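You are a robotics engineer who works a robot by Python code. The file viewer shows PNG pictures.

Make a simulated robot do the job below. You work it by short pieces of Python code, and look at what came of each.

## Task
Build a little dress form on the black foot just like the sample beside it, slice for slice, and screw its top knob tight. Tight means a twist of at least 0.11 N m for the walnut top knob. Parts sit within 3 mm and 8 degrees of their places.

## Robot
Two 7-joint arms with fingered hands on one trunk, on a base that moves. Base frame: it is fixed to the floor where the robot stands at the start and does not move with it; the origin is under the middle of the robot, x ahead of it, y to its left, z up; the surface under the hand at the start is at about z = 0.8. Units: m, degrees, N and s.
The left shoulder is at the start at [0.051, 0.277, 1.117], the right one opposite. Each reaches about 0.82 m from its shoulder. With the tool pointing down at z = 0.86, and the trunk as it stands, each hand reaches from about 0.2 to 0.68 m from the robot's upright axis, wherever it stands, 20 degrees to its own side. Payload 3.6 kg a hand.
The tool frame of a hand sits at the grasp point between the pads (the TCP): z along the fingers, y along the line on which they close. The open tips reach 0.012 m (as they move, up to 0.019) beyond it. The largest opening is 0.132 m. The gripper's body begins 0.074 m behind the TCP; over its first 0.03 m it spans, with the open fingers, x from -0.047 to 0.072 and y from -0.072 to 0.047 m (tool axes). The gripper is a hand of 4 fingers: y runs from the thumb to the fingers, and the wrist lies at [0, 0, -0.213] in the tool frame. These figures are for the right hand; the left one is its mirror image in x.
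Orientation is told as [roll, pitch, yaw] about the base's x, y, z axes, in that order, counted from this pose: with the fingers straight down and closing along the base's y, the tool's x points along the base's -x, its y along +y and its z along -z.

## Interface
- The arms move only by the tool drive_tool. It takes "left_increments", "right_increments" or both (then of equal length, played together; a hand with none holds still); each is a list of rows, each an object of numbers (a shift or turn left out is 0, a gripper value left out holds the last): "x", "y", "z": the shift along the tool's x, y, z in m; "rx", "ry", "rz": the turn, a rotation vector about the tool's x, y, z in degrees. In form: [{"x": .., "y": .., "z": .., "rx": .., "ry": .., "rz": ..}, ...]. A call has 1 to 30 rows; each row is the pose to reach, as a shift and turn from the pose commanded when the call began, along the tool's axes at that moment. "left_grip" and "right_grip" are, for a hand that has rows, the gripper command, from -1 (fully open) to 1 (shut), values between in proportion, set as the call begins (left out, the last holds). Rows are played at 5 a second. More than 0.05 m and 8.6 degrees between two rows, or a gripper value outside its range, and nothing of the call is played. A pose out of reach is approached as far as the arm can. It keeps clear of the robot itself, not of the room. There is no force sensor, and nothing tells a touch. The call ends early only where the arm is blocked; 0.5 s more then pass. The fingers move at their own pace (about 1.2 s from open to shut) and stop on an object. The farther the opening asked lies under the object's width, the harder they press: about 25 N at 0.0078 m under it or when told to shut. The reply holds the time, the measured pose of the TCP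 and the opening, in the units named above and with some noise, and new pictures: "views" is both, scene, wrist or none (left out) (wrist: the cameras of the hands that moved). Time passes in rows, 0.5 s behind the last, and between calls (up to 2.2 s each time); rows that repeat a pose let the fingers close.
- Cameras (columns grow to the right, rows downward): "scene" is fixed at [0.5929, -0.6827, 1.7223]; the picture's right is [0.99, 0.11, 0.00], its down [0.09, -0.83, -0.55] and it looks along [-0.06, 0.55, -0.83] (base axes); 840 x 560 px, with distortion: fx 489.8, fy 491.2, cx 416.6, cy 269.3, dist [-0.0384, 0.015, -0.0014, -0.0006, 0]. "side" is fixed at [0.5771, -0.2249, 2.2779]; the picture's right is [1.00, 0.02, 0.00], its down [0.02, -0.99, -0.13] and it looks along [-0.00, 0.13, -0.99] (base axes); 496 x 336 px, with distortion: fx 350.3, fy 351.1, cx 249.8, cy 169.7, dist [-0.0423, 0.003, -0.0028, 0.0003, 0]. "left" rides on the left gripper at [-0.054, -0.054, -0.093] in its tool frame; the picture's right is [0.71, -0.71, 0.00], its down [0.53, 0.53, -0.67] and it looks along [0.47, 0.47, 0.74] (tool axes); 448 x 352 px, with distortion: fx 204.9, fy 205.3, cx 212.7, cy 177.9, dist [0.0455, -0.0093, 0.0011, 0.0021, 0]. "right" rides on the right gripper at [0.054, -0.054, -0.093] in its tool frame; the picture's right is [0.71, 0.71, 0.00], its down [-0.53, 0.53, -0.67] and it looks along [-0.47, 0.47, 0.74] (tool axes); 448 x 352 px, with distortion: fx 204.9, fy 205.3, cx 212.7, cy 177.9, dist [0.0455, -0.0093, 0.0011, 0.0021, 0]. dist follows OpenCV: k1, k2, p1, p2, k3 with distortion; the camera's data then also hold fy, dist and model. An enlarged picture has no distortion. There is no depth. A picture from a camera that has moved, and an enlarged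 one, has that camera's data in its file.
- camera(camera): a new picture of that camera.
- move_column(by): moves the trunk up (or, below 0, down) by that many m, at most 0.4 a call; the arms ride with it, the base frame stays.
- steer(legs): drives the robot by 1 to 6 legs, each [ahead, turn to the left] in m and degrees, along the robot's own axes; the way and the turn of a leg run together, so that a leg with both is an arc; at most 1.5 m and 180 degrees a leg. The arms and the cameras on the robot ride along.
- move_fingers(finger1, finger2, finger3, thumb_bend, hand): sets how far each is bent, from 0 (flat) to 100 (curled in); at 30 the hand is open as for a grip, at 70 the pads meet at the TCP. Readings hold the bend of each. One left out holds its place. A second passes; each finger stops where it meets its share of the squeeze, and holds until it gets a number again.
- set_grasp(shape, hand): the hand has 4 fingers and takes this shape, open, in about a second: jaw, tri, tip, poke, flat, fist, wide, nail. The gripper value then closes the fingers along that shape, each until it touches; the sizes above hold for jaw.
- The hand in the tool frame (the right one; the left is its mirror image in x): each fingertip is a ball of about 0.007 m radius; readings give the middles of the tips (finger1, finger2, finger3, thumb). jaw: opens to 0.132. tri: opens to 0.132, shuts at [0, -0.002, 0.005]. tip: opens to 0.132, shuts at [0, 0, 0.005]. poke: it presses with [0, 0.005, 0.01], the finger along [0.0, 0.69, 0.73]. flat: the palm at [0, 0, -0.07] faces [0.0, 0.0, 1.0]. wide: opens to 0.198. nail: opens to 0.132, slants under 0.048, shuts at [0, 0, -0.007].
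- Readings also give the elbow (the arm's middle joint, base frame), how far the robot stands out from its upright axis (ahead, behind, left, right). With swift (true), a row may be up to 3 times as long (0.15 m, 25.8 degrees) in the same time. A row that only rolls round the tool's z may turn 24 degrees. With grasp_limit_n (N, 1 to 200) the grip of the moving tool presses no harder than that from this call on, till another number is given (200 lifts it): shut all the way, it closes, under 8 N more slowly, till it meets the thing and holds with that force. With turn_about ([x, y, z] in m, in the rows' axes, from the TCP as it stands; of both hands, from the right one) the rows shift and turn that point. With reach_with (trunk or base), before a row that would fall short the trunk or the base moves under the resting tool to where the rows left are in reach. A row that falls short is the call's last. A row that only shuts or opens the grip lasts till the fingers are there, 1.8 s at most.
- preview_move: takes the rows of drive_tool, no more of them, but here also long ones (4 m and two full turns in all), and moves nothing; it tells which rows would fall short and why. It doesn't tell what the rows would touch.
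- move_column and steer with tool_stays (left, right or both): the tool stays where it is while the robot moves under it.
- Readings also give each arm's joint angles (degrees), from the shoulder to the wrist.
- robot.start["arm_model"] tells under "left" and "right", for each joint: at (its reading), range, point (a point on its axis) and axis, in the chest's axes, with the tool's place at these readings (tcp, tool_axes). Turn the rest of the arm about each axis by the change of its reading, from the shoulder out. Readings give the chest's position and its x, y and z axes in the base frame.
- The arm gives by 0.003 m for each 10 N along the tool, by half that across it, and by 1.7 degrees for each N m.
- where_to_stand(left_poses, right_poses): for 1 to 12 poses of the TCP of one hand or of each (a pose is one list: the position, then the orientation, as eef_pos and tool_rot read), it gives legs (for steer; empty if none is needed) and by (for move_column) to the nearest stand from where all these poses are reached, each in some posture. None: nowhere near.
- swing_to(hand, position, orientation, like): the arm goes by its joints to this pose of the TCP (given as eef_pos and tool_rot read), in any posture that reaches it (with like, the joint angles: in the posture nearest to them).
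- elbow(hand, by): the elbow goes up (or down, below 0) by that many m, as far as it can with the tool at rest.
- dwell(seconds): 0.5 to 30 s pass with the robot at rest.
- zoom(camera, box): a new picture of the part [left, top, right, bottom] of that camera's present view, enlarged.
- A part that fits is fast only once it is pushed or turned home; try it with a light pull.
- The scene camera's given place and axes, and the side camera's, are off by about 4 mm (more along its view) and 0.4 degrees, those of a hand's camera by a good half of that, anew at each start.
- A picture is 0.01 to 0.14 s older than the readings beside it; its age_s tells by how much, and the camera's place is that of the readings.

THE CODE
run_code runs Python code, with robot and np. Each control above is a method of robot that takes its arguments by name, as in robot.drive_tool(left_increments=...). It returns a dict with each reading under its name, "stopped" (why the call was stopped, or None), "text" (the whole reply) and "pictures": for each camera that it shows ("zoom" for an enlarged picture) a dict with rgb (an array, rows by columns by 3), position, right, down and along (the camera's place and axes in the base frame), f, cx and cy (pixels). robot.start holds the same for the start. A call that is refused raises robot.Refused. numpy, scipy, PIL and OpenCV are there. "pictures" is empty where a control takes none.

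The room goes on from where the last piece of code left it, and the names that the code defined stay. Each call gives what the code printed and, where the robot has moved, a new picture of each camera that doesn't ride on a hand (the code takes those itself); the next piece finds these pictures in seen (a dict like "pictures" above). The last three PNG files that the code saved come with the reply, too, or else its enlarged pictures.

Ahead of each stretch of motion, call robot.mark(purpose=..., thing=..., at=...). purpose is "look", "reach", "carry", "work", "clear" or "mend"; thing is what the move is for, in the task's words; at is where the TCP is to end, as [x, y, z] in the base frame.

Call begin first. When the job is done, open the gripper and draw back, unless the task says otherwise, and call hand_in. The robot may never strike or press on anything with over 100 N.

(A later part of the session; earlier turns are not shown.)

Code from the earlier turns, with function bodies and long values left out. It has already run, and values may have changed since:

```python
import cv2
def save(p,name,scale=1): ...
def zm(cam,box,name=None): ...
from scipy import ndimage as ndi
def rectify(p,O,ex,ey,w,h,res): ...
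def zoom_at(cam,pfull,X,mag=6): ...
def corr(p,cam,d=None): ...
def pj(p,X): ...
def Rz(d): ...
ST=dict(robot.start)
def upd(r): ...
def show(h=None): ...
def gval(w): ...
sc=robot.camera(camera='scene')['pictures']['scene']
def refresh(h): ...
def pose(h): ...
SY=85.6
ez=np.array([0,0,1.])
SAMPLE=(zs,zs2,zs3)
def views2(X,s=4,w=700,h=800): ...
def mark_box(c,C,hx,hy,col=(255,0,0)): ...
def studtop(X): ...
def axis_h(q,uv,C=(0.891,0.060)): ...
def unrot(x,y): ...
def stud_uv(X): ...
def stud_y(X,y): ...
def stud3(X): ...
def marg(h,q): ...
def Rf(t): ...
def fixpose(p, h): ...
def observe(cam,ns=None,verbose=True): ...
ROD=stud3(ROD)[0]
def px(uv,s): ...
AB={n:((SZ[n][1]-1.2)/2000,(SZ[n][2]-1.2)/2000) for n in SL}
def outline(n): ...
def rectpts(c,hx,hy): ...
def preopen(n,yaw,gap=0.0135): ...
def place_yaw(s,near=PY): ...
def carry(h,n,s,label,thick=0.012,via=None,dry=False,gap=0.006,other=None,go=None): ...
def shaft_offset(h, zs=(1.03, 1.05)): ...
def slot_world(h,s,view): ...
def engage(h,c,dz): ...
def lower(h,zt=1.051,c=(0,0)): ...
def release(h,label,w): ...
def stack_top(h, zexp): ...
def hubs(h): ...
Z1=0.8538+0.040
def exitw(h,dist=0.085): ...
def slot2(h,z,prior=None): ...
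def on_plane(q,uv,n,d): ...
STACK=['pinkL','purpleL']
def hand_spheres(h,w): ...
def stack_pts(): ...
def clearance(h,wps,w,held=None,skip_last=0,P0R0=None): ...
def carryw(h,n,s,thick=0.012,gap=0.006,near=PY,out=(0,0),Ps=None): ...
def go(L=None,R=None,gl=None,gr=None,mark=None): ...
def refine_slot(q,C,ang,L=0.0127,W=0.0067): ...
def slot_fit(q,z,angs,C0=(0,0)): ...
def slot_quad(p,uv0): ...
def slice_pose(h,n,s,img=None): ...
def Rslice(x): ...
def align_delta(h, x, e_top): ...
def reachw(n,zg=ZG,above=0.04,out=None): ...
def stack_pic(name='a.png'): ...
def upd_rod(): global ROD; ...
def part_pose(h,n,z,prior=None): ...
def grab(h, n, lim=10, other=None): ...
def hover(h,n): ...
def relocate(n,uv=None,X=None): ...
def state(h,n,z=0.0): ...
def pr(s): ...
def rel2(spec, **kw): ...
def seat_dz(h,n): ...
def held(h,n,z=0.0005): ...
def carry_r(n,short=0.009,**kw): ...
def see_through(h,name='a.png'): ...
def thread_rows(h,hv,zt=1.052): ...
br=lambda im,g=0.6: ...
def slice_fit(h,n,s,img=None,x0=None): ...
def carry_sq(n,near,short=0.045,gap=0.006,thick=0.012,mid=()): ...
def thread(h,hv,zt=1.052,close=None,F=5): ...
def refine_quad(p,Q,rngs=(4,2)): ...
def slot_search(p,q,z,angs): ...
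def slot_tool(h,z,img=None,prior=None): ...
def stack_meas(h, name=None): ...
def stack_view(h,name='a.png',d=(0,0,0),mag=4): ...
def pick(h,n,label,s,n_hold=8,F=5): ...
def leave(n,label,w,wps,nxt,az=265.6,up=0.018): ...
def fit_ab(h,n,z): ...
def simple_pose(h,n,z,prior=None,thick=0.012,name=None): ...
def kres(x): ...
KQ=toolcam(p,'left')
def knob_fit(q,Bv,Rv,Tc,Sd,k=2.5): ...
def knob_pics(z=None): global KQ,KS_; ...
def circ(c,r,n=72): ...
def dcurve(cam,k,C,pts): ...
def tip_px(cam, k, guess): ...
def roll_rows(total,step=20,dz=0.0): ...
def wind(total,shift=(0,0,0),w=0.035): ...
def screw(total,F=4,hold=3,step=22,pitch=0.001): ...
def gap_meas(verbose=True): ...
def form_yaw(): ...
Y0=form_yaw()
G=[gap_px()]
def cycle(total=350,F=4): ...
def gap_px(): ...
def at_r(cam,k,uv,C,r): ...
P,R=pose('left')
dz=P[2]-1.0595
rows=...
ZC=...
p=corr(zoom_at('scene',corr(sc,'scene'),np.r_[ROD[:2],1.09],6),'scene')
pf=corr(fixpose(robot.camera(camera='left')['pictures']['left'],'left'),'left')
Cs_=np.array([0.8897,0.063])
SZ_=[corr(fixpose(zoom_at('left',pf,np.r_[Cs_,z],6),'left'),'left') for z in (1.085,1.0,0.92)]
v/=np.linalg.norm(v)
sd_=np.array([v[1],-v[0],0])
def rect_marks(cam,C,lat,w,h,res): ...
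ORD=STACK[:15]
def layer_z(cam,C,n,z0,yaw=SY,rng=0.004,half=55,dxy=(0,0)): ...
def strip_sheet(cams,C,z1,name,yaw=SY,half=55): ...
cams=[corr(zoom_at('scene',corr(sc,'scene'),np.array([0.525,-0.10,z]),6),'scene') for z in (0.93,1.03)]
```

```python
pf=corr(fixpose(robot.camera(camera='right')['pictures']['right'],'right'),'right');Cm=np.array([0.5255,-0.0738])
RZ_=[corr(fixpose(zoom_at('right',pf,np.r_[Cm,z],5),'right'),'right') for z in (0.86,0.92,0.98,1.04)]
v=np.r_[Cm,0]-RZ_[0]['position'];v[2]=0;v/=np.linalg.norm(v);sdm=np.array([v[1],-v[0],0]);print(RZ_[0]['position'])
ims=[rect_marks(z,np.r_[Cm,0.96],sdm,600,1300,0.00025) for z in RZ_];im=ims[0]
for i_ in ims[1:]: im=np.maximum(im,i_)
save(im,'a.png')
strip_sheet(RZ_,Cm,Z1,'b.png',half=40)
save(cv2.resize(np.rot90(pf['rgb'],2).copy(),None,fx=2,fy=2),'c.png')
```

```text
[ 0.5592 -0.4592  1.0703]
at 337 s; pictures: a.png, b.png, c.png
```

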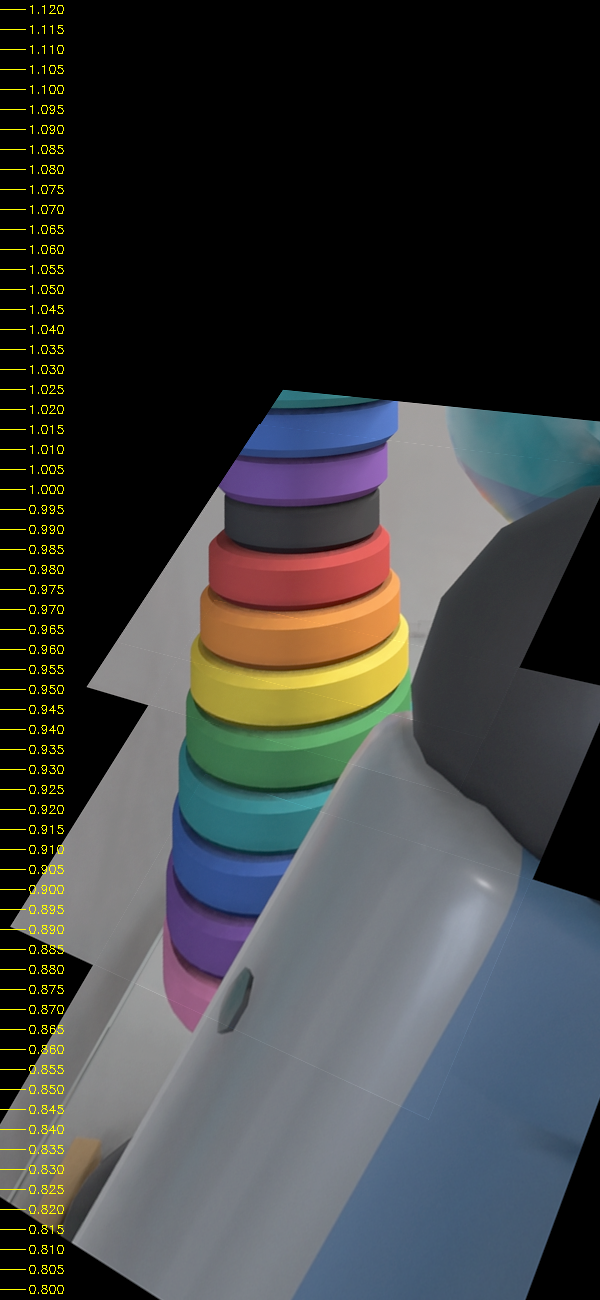

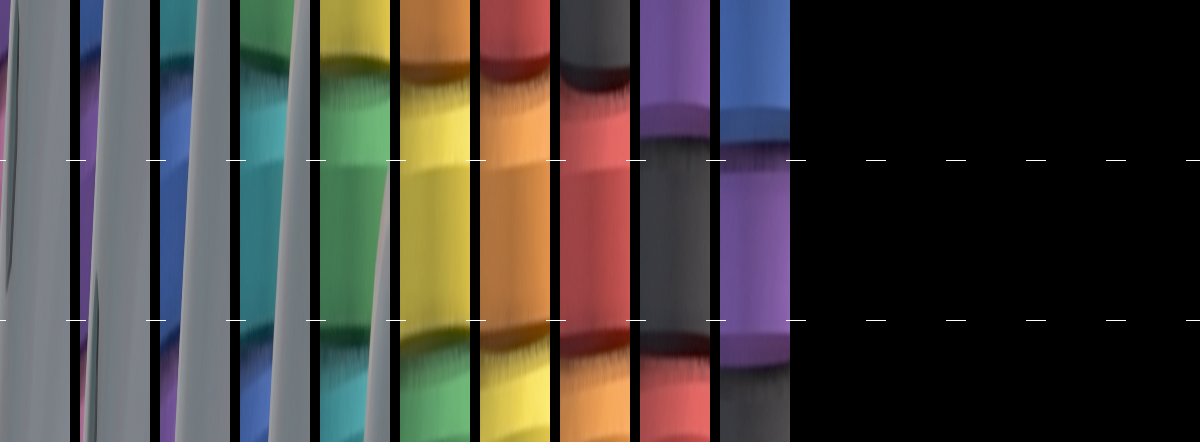

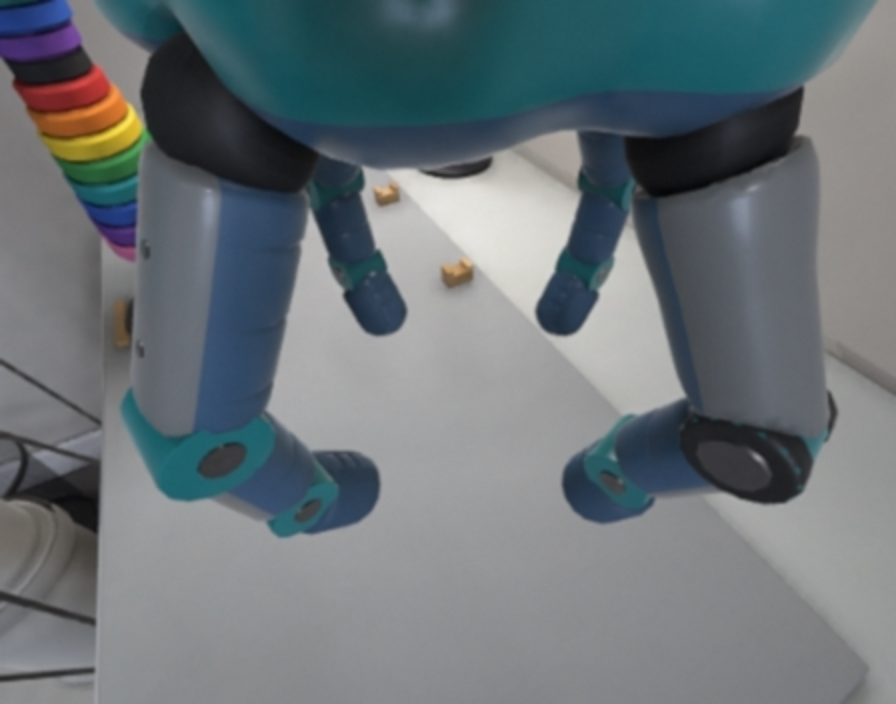

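```python
P,R=pose('left');ZC=P[2]
robot.mark(purpose='work',thing='rod',at=[float(P[0]),float(P[1]),1.05])
dz=P[2]-1.0595
rows=[dict(rz=-0.5),dict(rz=-6)]+[dict(rz=-6-t,z=float(dz*u_)) for t,u_ in zip((8,16,24,32,40,48,54),(0.1,0.28,0.48,0.68,0.85,0.95,1))]
r=upd(robot.drive_tool(left_increments=rows,left_grip=gval(0.12),grasp_limit_n=12));print(r['stopped']);ZC-=dz
show('left');print(pose('left')[0],ZC)
def press_pics():
    p=robot.camera(camera='left')['pictures']['left'];save(br(cv2.resize(p['rgb'],None,fx=2,fy=2),0.7),'b.png')
    p=corr(zoom_at('scene',corr(sc,'scene'),np.r_[ROD[:2],1.09],6),'scene');save(br(cv2.resize(p['rgb'],None,fx=1.3,fy=1.3,interpolation=cv2.INTER_CUBIC),0.7),'a.png')
press_pics()
```

```text
None
left [0.5267, -0.0742, 1.0606] [0.0, 0.0, -98.9] w 0.1187 jaw bend [34.0, 34.0, 34.0, 34.0] q [105.6, 16.0, -74.7, 85.5, -76.4, 88.4, -98.0]
t 339.1 stopped None base [0.1597, -0.0037, -0.1] chest [0.1647, -0.0004, 1.1796]
[ 0.5274 -0.0745  1.0597] 1.0595
at 339 s; pictures: scene, side, b.png, a.png
```

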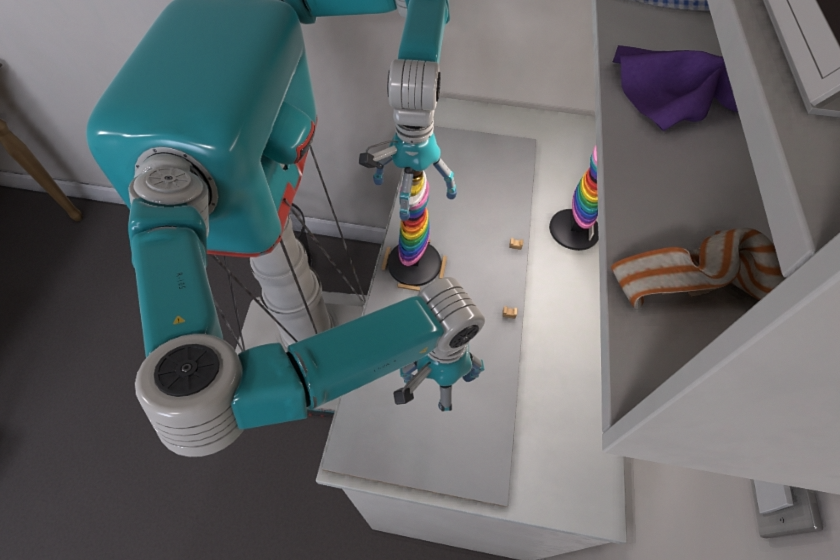

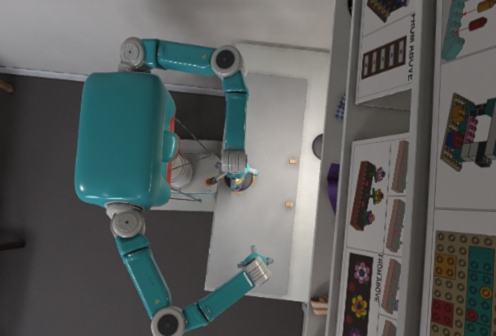

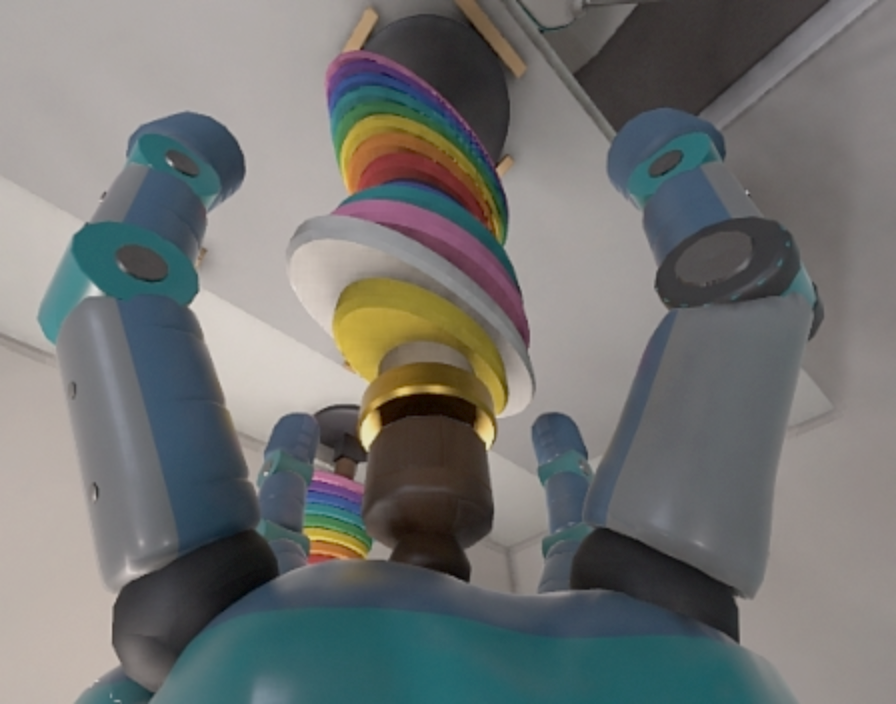

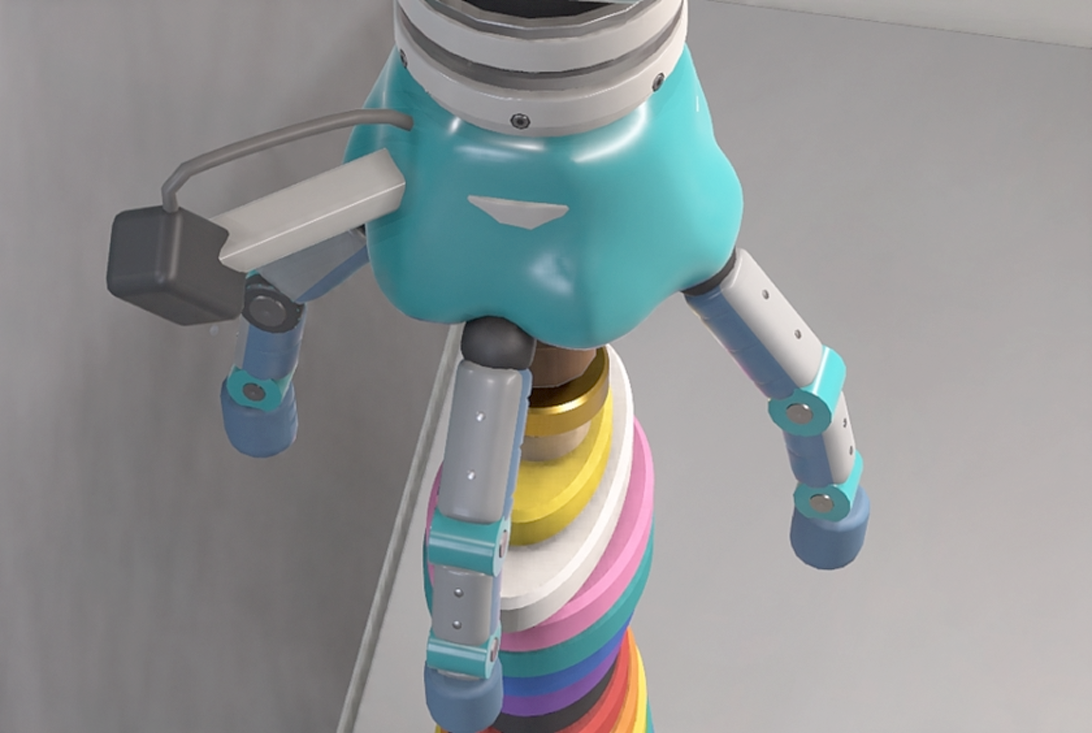

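```python
def gap_zoom():
    p=zm('left',[170,165,260,236]);return br(cv2.resize(p['rgb'],None,fx=1.4,fy=1.4,interpolation=cv2.INTER_CUBIC),0.6)
GZ=[gap_zoom()]
r=upd(robot.drive_tool(left_increments=[dict(z=v) for v in (0.003,0.006,0.008,0.010)]));print(r['stopped']);ZC-=0.010
show('left');print(pose('left')[0],ZC,'force about',(pose('left')[0][2]-ZC)/0.0003);GZ.append(gap_zoom());save(np.hstack(GZ),'a.png')
```

```text
None
left [0.5274, -0.0739, 1.053] [0.1, 0.0, -99.1] w 0.1187 jaw bend [34.0, 34.0, 34.0, 34.0] q [105.0, 15.6, -75.2, 85.7, -77.1, 87.8, -97.9]
t 340.1 stopped None base [0.1597, -0.0037, -0.1] chest [0.1644, -0.0004, 1.1797]
[ 0.527  -0.0746  1.0519] 1.0495 force about 8.092305219369322
at 340 s; pictures: scene, side, a.png
```

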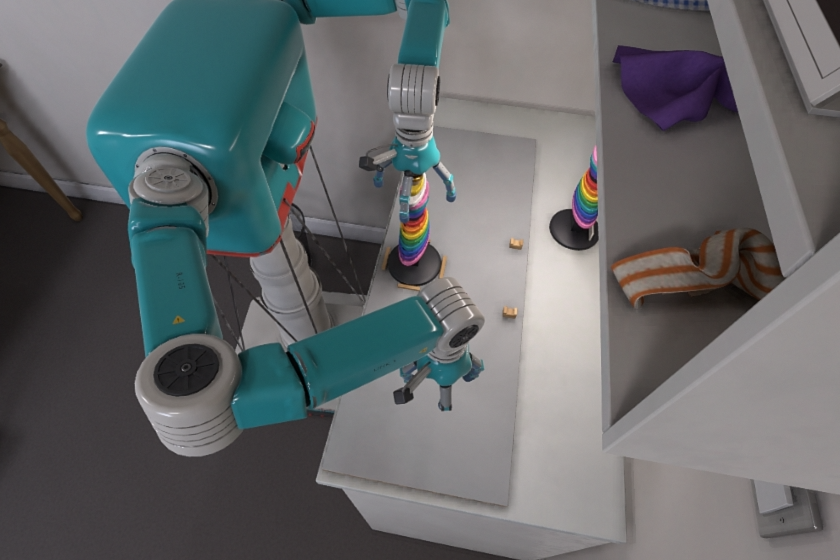

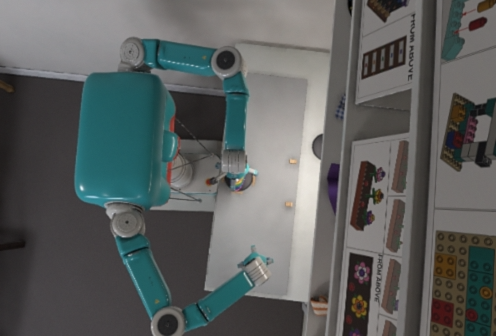

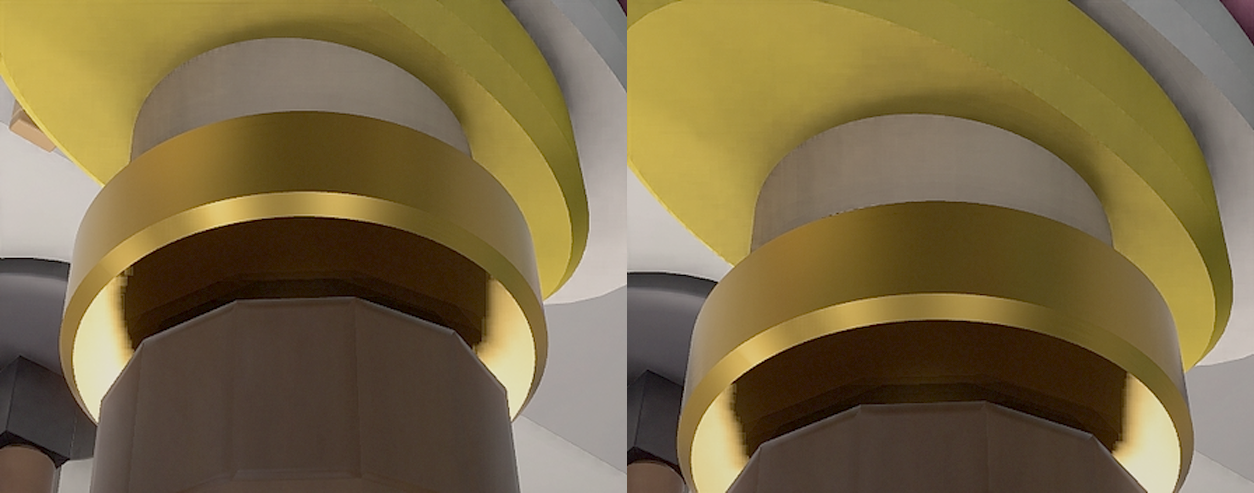

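```python
def gap_zoom():
    p=zm('left',[170,190,260,261]);return br(cv2.resize(p['rgb'],None,fx=1.4,fy=1.4,interpolation=cv2.INTER_CUBIC),0.6)
GZ=[gap_zoom()]
r=upd(robot.drive_tool(left_increments=[dict(z=v) for v in (0.003,0.006,0.009,0.012)]));print(r['stopped']);ZC-=0.012
show('left');print(pose('left')[0],ZC,'force about',(pose('left')[0][2]-ZC)/0.0003);GZ.append(gap_zoom());save(np.hstack(GZ),'a.png')
```

```text
None
left [0.5259, -0.074, 1.0526] [0.4, -0.3, -99.0] w 0.1187 jaw bend [34.0, 34.0, 34.0, 34.0] q [104.7, 15.7, -75.3, 85.9, -77.6, 87.4, -97.8]
t 341.1 stopped None base [0.1597, -0.0037, -0.1] chest [0.162, 0.0011, 1.1802]
[ 0.5269 -0.0745  1.0522] 1.0375 force about 49.01702461838298
at 341 s; pictures: scene, side, a.png
```

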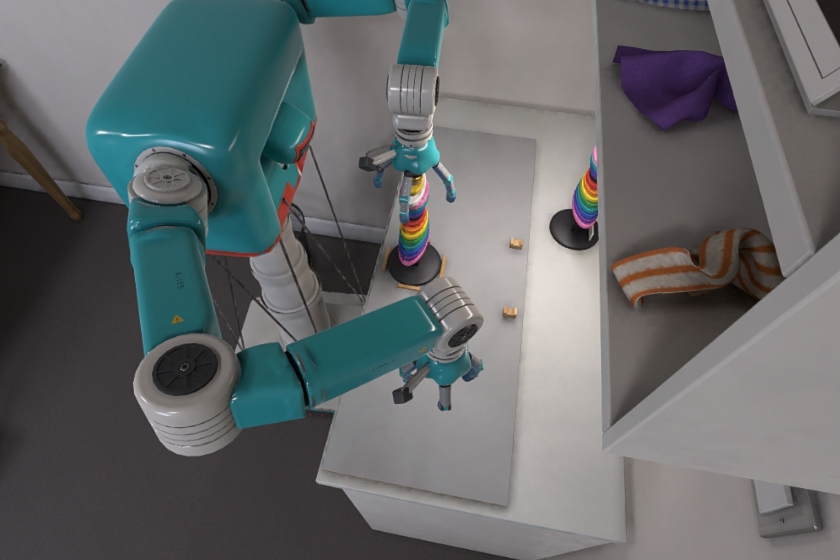

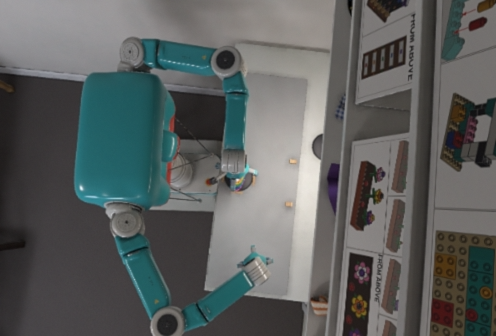

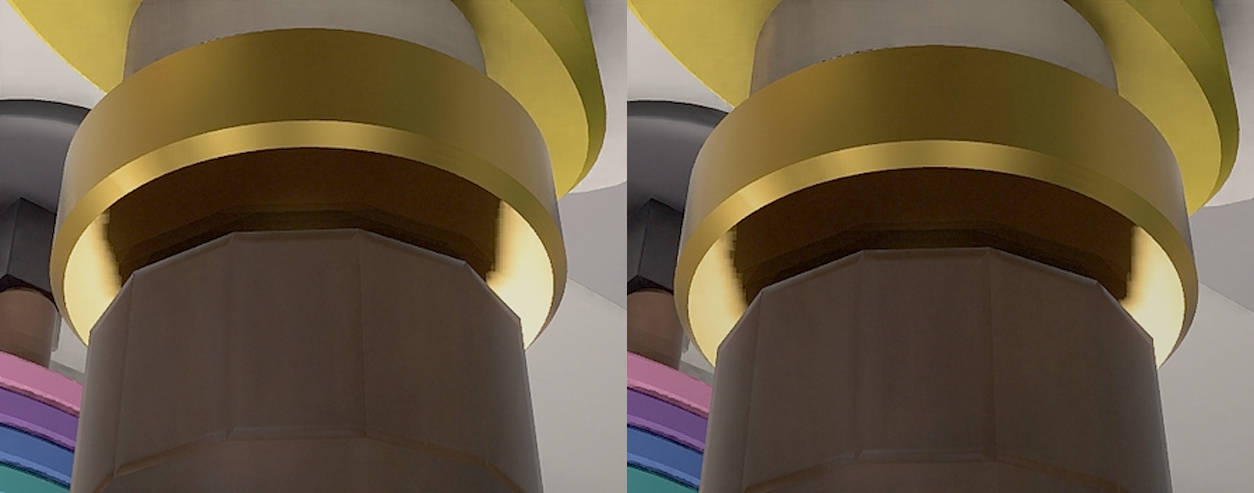

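```python
import inspect
show()
print(pose('left'))
for k in ["left joints allow a turn about the tool's z of","right joints allow a turn about the tool's z of",'left_fingertips','trunk travel left (down, up)']: print(k,ST[k])
print(G[-8:], Y0)
press_pics()
```

```text
left [0.5259, -0.074, 1.0526] [0.4, -0.3, -99.0] w 0.1187 jaw bend [34.0, 34.0, 34.0, 34.0] q [104.7, 15.7, -75.3, 85.9, -77.6, 87.4, -97.8]
right [0.6003, -0.4, 0.9797] [0.2, -0.3, 10.1] w 0.0694 jaw bend [49.0, 49.0, 49.0, 49.0] q [78.1, 82.8, -80.6, 103.8, 98.1, -78.3, -63.5]
t 341.1 stopped None base [0.1597, -0.0037, -0.1] chest [0.162, 0.0011, 1.1802]
(array([ 0.5269, -0.0745,  1.0522]), array([[ 0.1568,  0.9876,  0.0067],
       [ 0.9876, -0.1568, -0.0059],
       [-0.0048,  0.0076, -1.    ]]))
left joints allow a turn about the tool's z of [70.0, -280.0]
right joints allow a turn about the tool's z of [230.0, -110.0]
left_fingertips [[-0.0663, -0.0002, 0.0047], [-0.0004, 0.0664, 0.0051], [0.0656, 0.0, 0.0055], [0.0003, -0.0668, 0.005]]
trunk travel left (down, up) [-0.459, 0.217]
[(np.float64(208.5), np.float64(287.4), np.float64(78.9)), (np.float64(208.5), np.float64(280.5), np.float64(72.0)), (np.float64(213.2), np.float64(280.3), np.float64(67.1)), (np.float64(222.2), np.float64(283.5), np.float64(61.4)), (234.4, 293.2, 58.8)] (0.387, -1.75, np.float64(-0.5), 0)
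at 341 s; pictures: b.png, a.png
```

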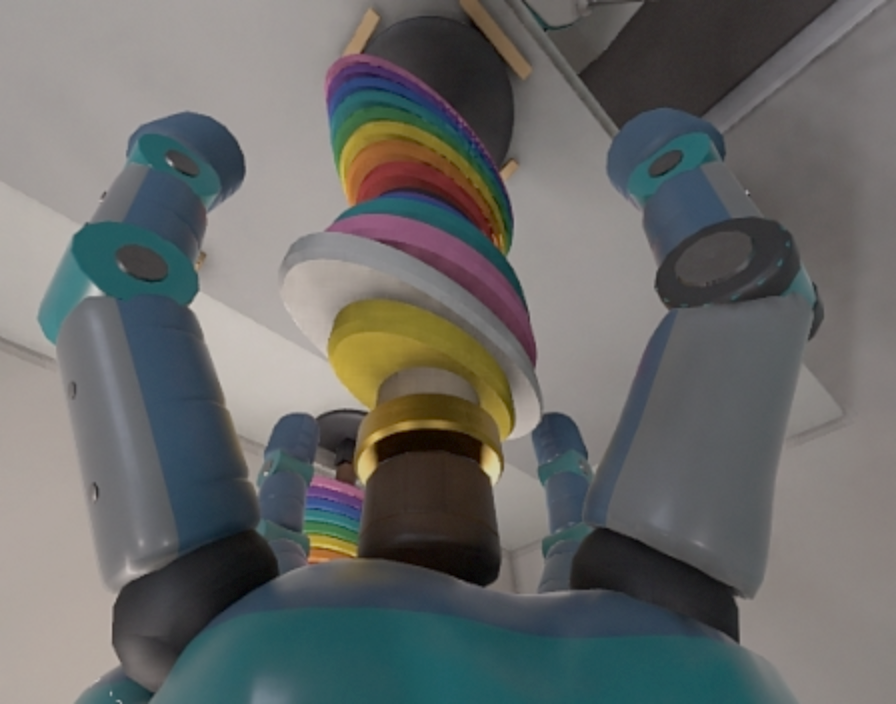

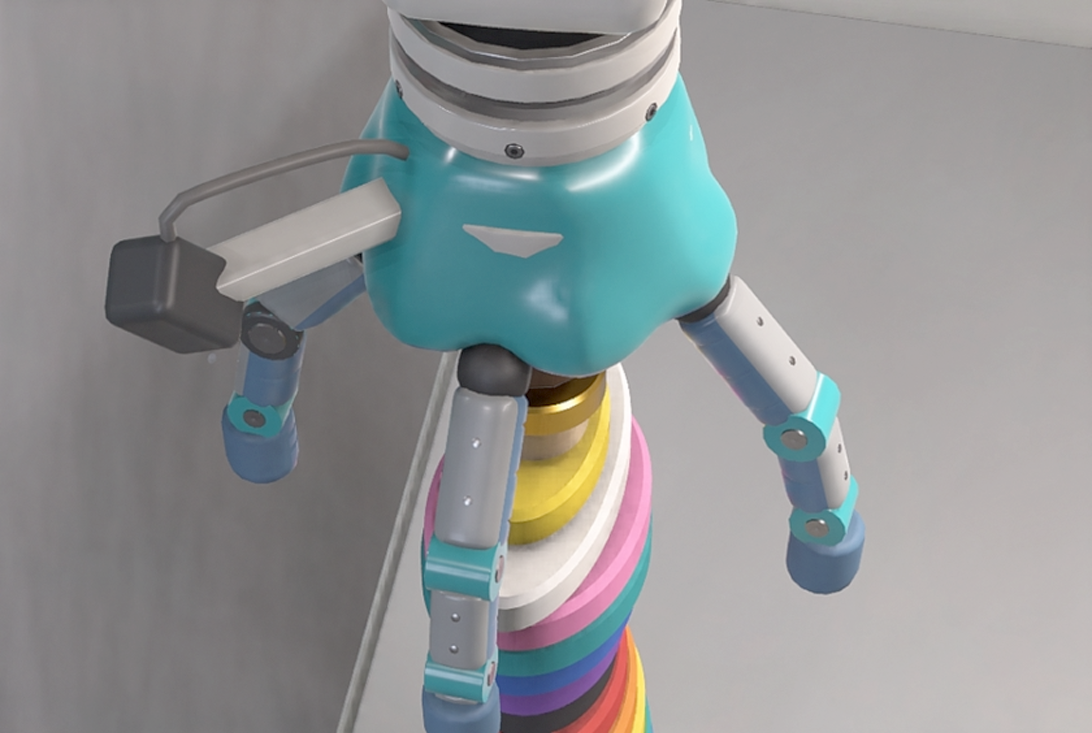

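```python
rows=[dict(z=-0.010),dict(z=-0.023),dict(z=-0.036,rz=-5),dict(z=-0.048,rz=-13.3),dict(z=-0.058,rz=-21.6),dict(z=-0.066,rz=-29.9),dict(z=-0.072,rz=-38.2),dict(z=-0.072,rz=-52),dict(z=-0.072,rz=-60)]
print(robot.preview_move(left_increments=rows)['text'][:200])
robot.mark(purpose='reach',thing='walnut top knob',at=[0.527,-0.0745,1.1095])
r=upd(robot.drive_tool(left_increments=rows))
show('left');print(pose('left')[0])
knob_pics();print(gap_px(),form_yaw())
```

```text
every row is in reach
left fingertips at the last pose, as now bent (base frame): [[0.578, -0.115, 1.105], [0.568, -0.022, 1.106], [0.475, -0.032, 1.106], [0.484, -0.126, 1.105]]
left [0.5268, -0.0736, 1.1115] [0.1, 0.2, -39.2] w 0.1187 jaw bend [34.0, 34.0, 34.0, 34.0] q [113.4, 17.9, -75.8, 82.3, -68.2, 89.3, -41.3]
t 343.4 stopped None base [0.1597, -0.0037, -0.1] chest [0.1645, -0.0004, 1.1793]
[ 0.5266 -0.0738  1.111 ]
(218.4, 278.8, 60.4) (0.387, -2.75, np.float64(-1.0), 0)
at 343 s; pictures: scene, side, b.png, a.png
```

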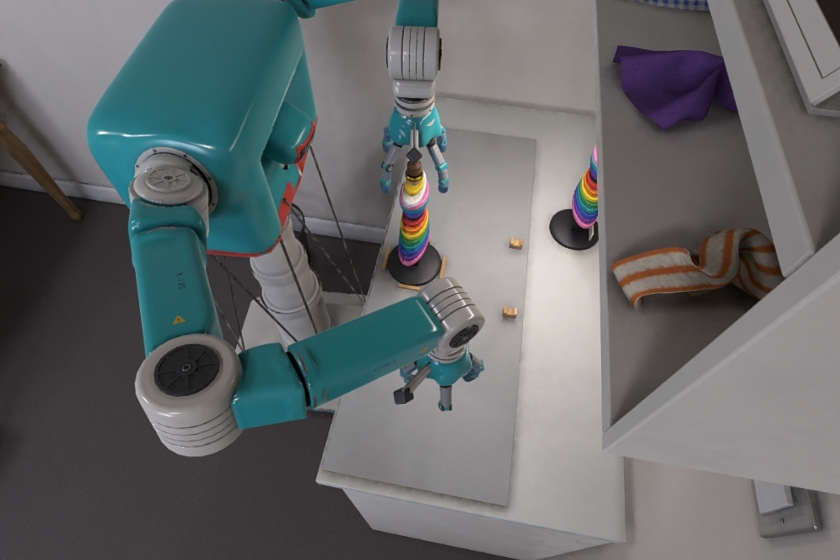

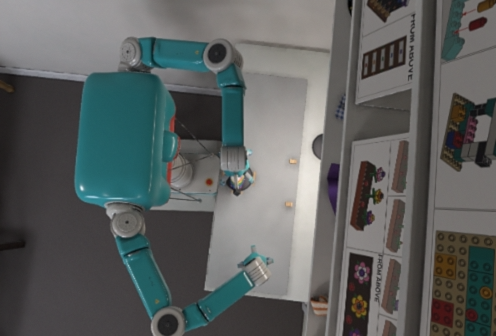

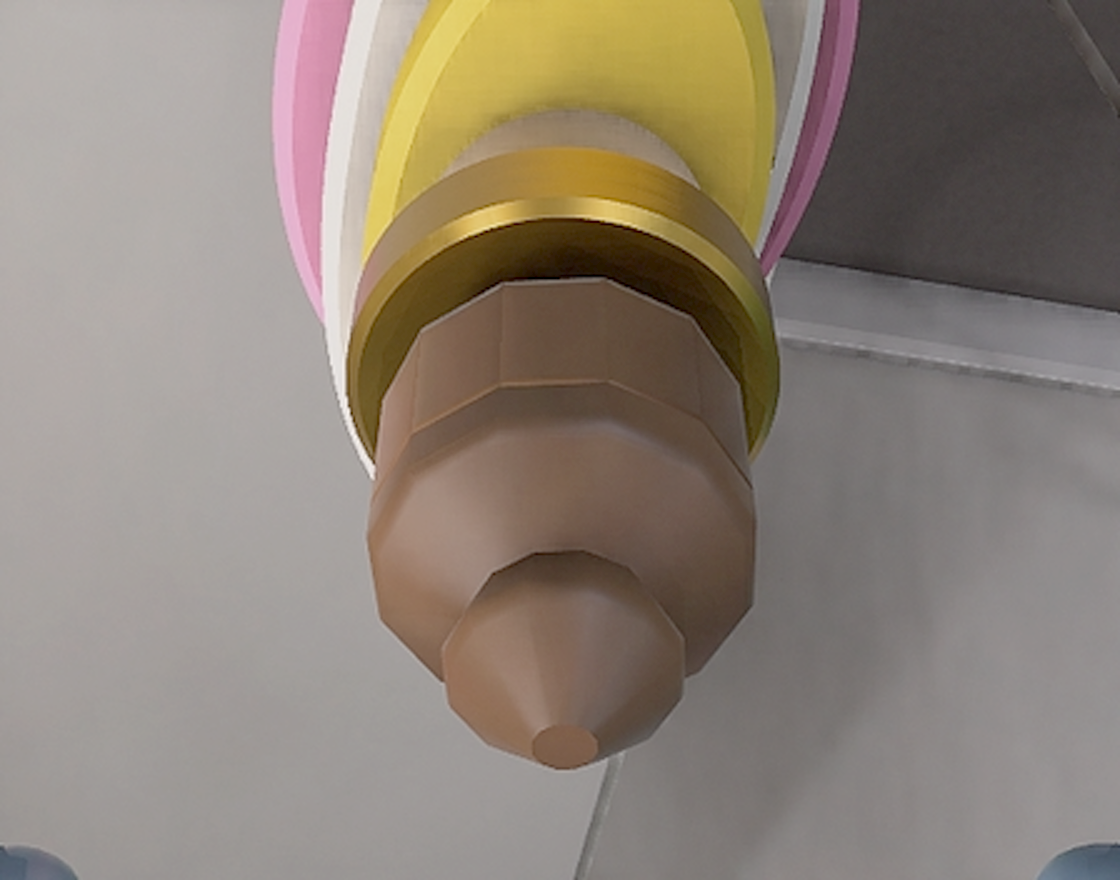

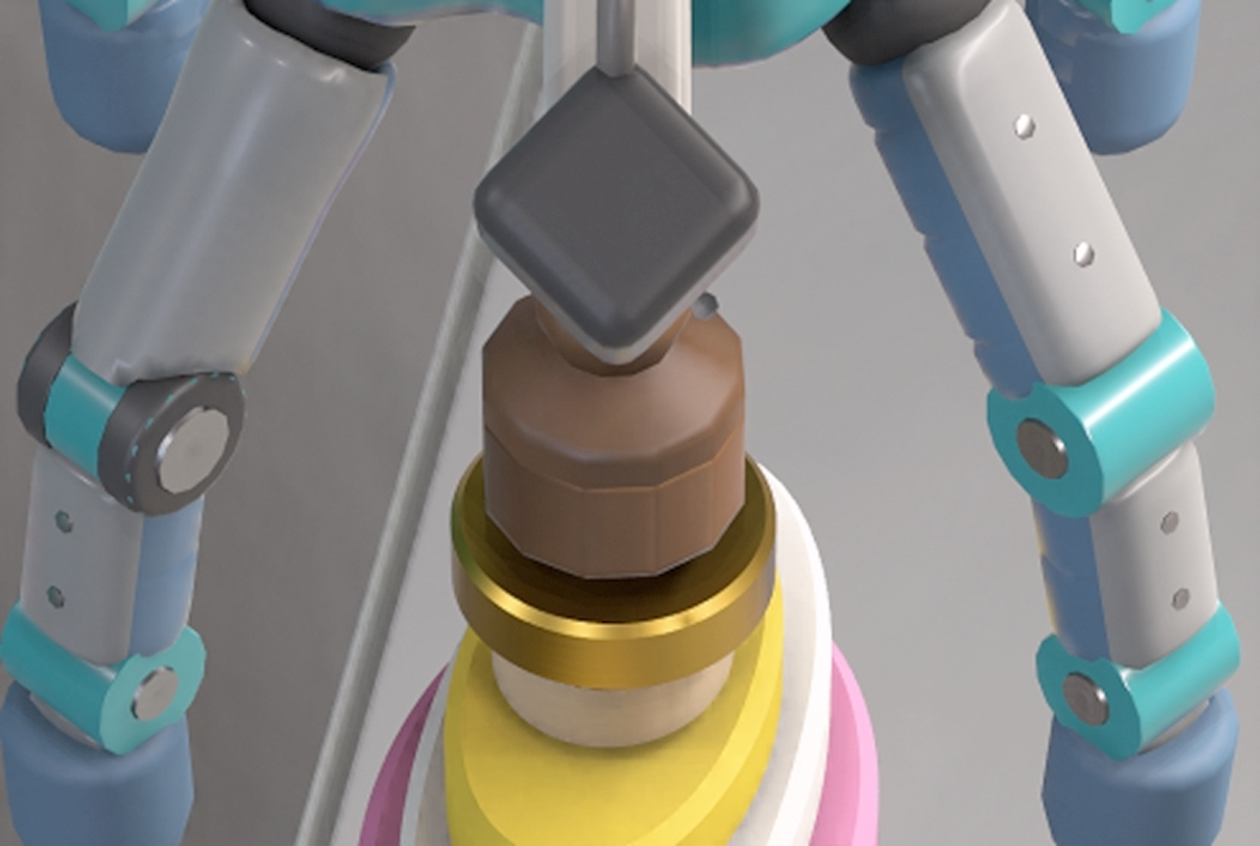

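```python
K0=(KQ,KS_)
robot.mark(purpose='work',thing='walnut top knob',at=[0.5266,-0.0738,1.1095])
rows=[dict(z=0.0015),dict(z=0.0015),dict(z=0.0015),dict(z=0.0015),dict(z=0.0015),dict(z=0.0015),dict(z=0.0015),dict(z=0.0016,rz=4),dict(z=0.0017,rz=10),dict(z=0.0018,rz=16),dict(z=0.0018,rz=20)]
r=upd(robot.drive_tool(left_increments=rows,left_grip=1,grasp_limit_n=12))
show('left');print(pose('left')[0],ST['left_fingertips'])
knob_pics();print(gap_px(),form_yaw())
```

```text
left [0.5256, -0.0737, 1.1087] [-0.1, 0.4, -59.3] w 0.0512 jaw bend [56.0, 56.0, 56.0, 53.0] q [111.5, 17.2, -73.8, 82.1, -70.2, 91.0, -60.8]
t 346.1 stopped None base [0.1597, -0.0037, -0.1] chest [0.1645, -0.0004, 1.1793]
[ 0.5264 -0.0743  1.1081] [[-0.0307, 0.0005, 0.005], [0.0, 0.0295, 0.005], [0.0293, 0.0002, 0.005], [0.0007, -0.0342, 0.0046]]
(238.8, 297.7, 58.9) (0.387, -2.75, np.float64(-1.0), 0)
at 347 s; pictures: scene, side, b.png, a.png
```

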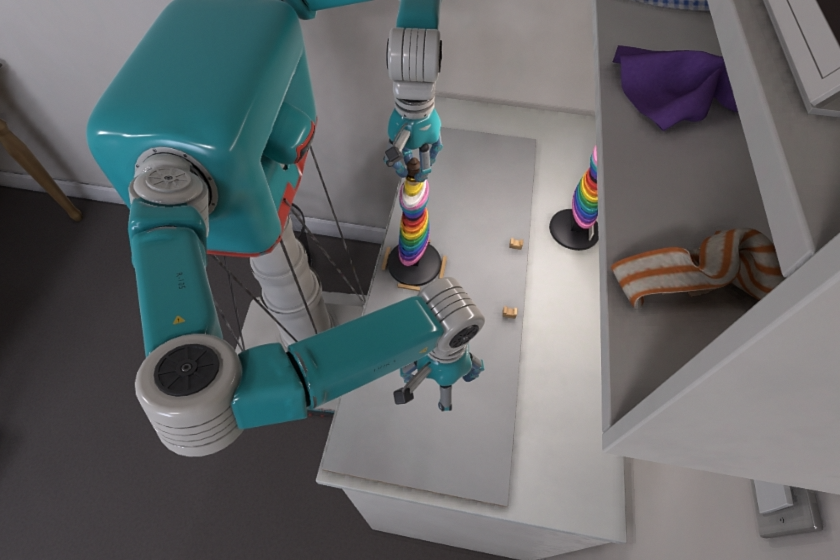

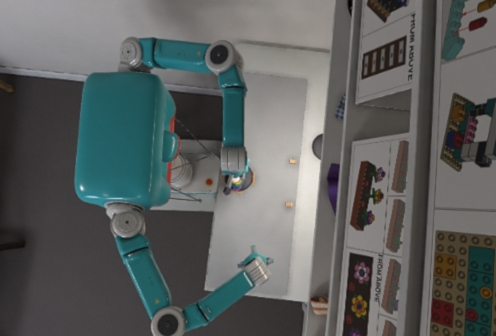

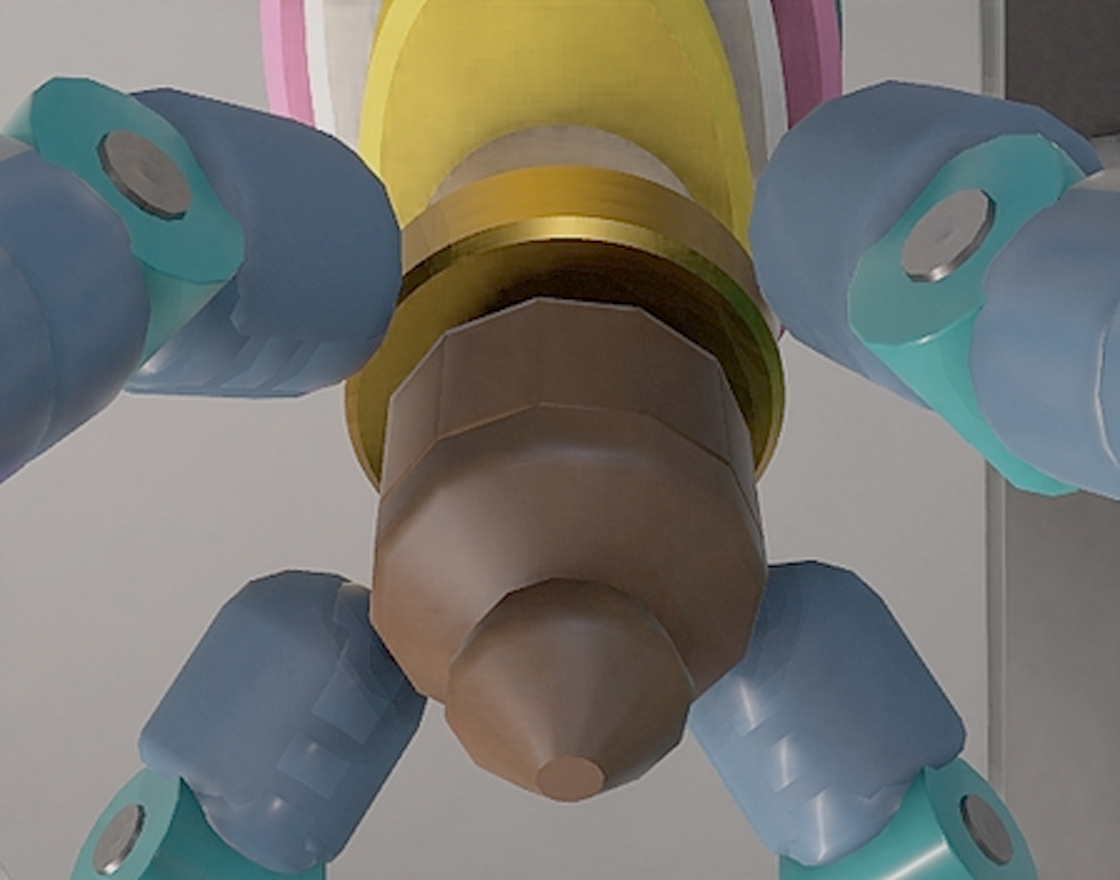

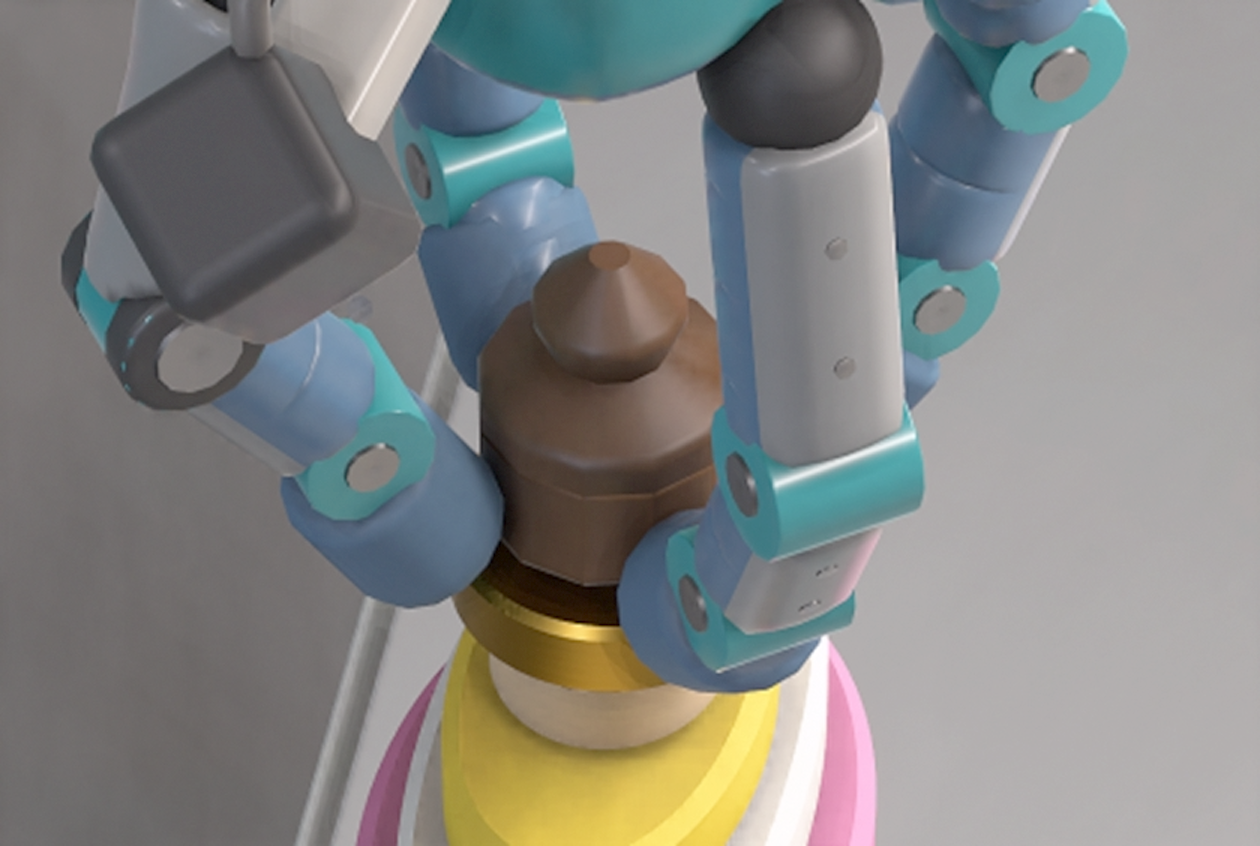

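```python
r=upd(robot.camera(camera='left'))
show('left');print(ST['left_fingertips'])
knob_pics();print(gap_px(),form_yaw())
```

```text
left [0.5256, -0.0737, 1.1087] [-0.1, 0.4, -59.3] w 0.0512 jaw bend [56.0, 56.0, 56.0, 53.0] q [111.5, 17.2, -73.8, 82.1, -70.2, 91.0, -60.8]
t 346.1 stopped None base [0.1597, -0.0037, -0.1] chest [0.1645, -0.0004, 1.1793]
[[-0.0307, 0.0005, 0.005], [0.0, 0.0295, 0.005], [0.0293, 0.0002, 0.005], [0.0007, -0.0342, 0.0046]]
(229.9, 283.0, 53.1) (0.387, -3.0, np.float64(-1.0), 0)
at 347 s; pictures: b.png, a.png
```

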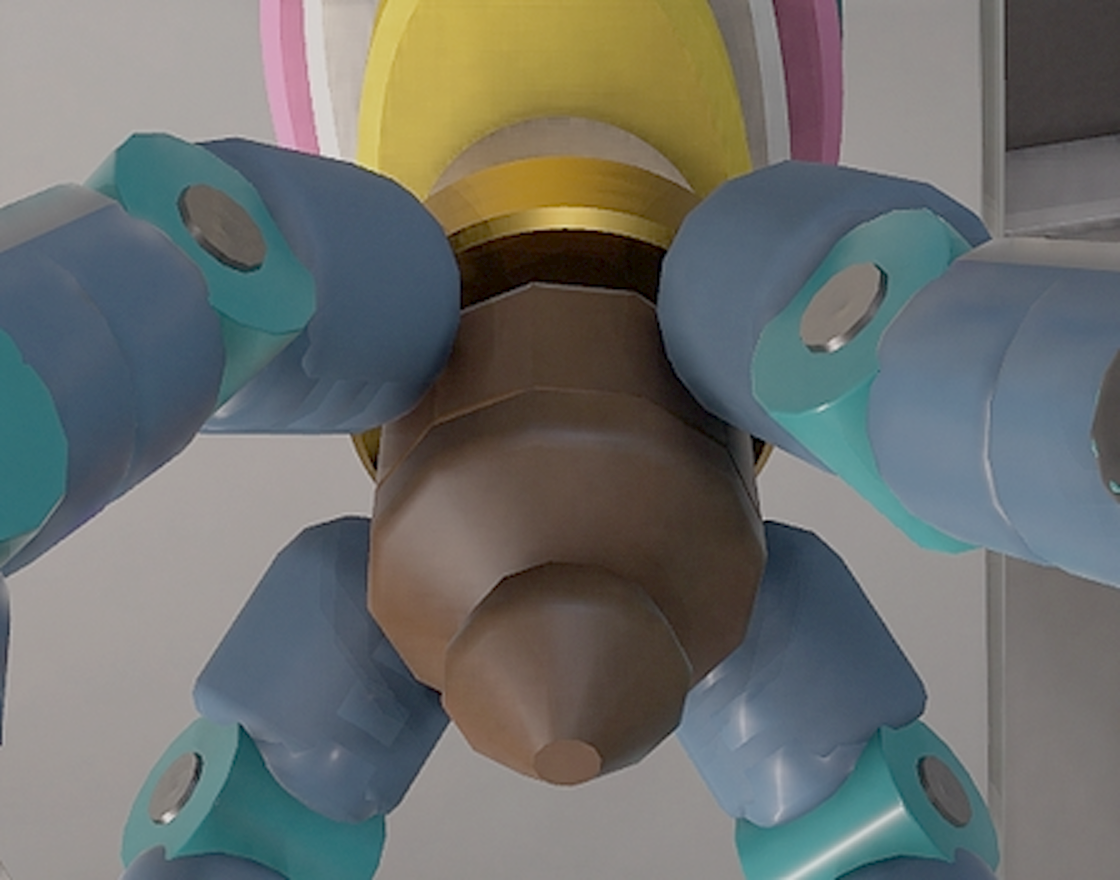

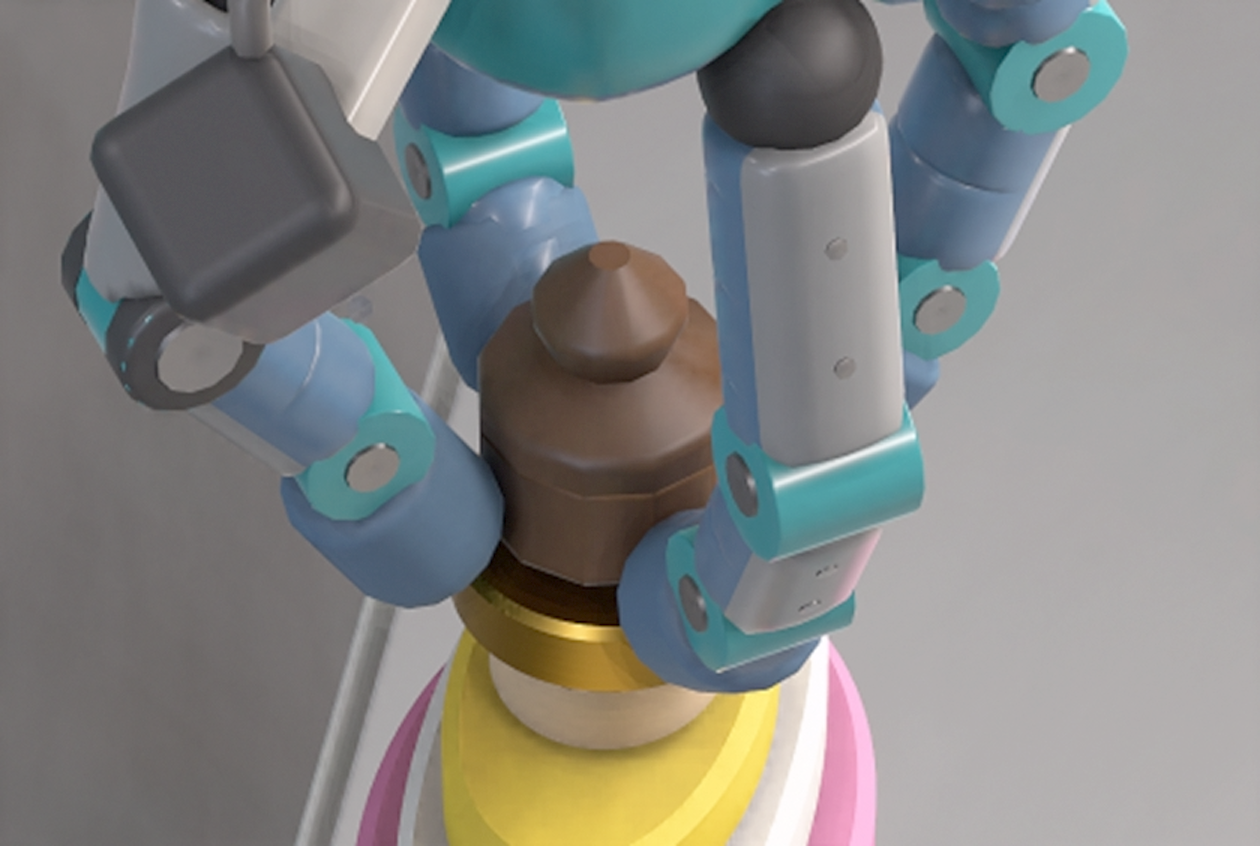

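```python
K1=(KQ,KS_)
robot.mark(purpose='work',thing='walnut top knob',at=[0.5264,-0.0743,1.108])
rows=[dict(z=0.0001,rz=4),dict(z=0.0002,rz=10),dict(z=0.0003,rz=16),dict(z=0.0003,rz=20)]
r=upd(robot.drive_tool(left_increments=rows))
show('left');print(pose('left')[0],ST['left_fingertips'])
knob_pics();print(gap_px(),form_yaw())
```

```text
left [0.5259, -0.0734, 1.1083] [0.2, 0.3, -78.9] w 0.0212 jaw bend [64.0, 65.0, 65.0, 63.0] q [110.6, 17.0, -72.8, 82.6, -71.7, 91.7, -79.9]
t 348.5 stopped None base [0.1597, -0.0037, -0.1] chest [0.1629, -0.0004, 1.1805]
[ 0.5263 -0.0738  1.1081] [[-0.0163, 0.0006, 0.005], [0.0003, 0.0148, 0.0047], [0.0159, 0.0001, 0.0054], [-0.0002, -0.0169, 0.0058]]
(224.1, 283.4, 59.3) (0.387, -2.75, np.float64(-1.0), 0)
at 348 s; pictures: scene, side, b.png, a.png
```

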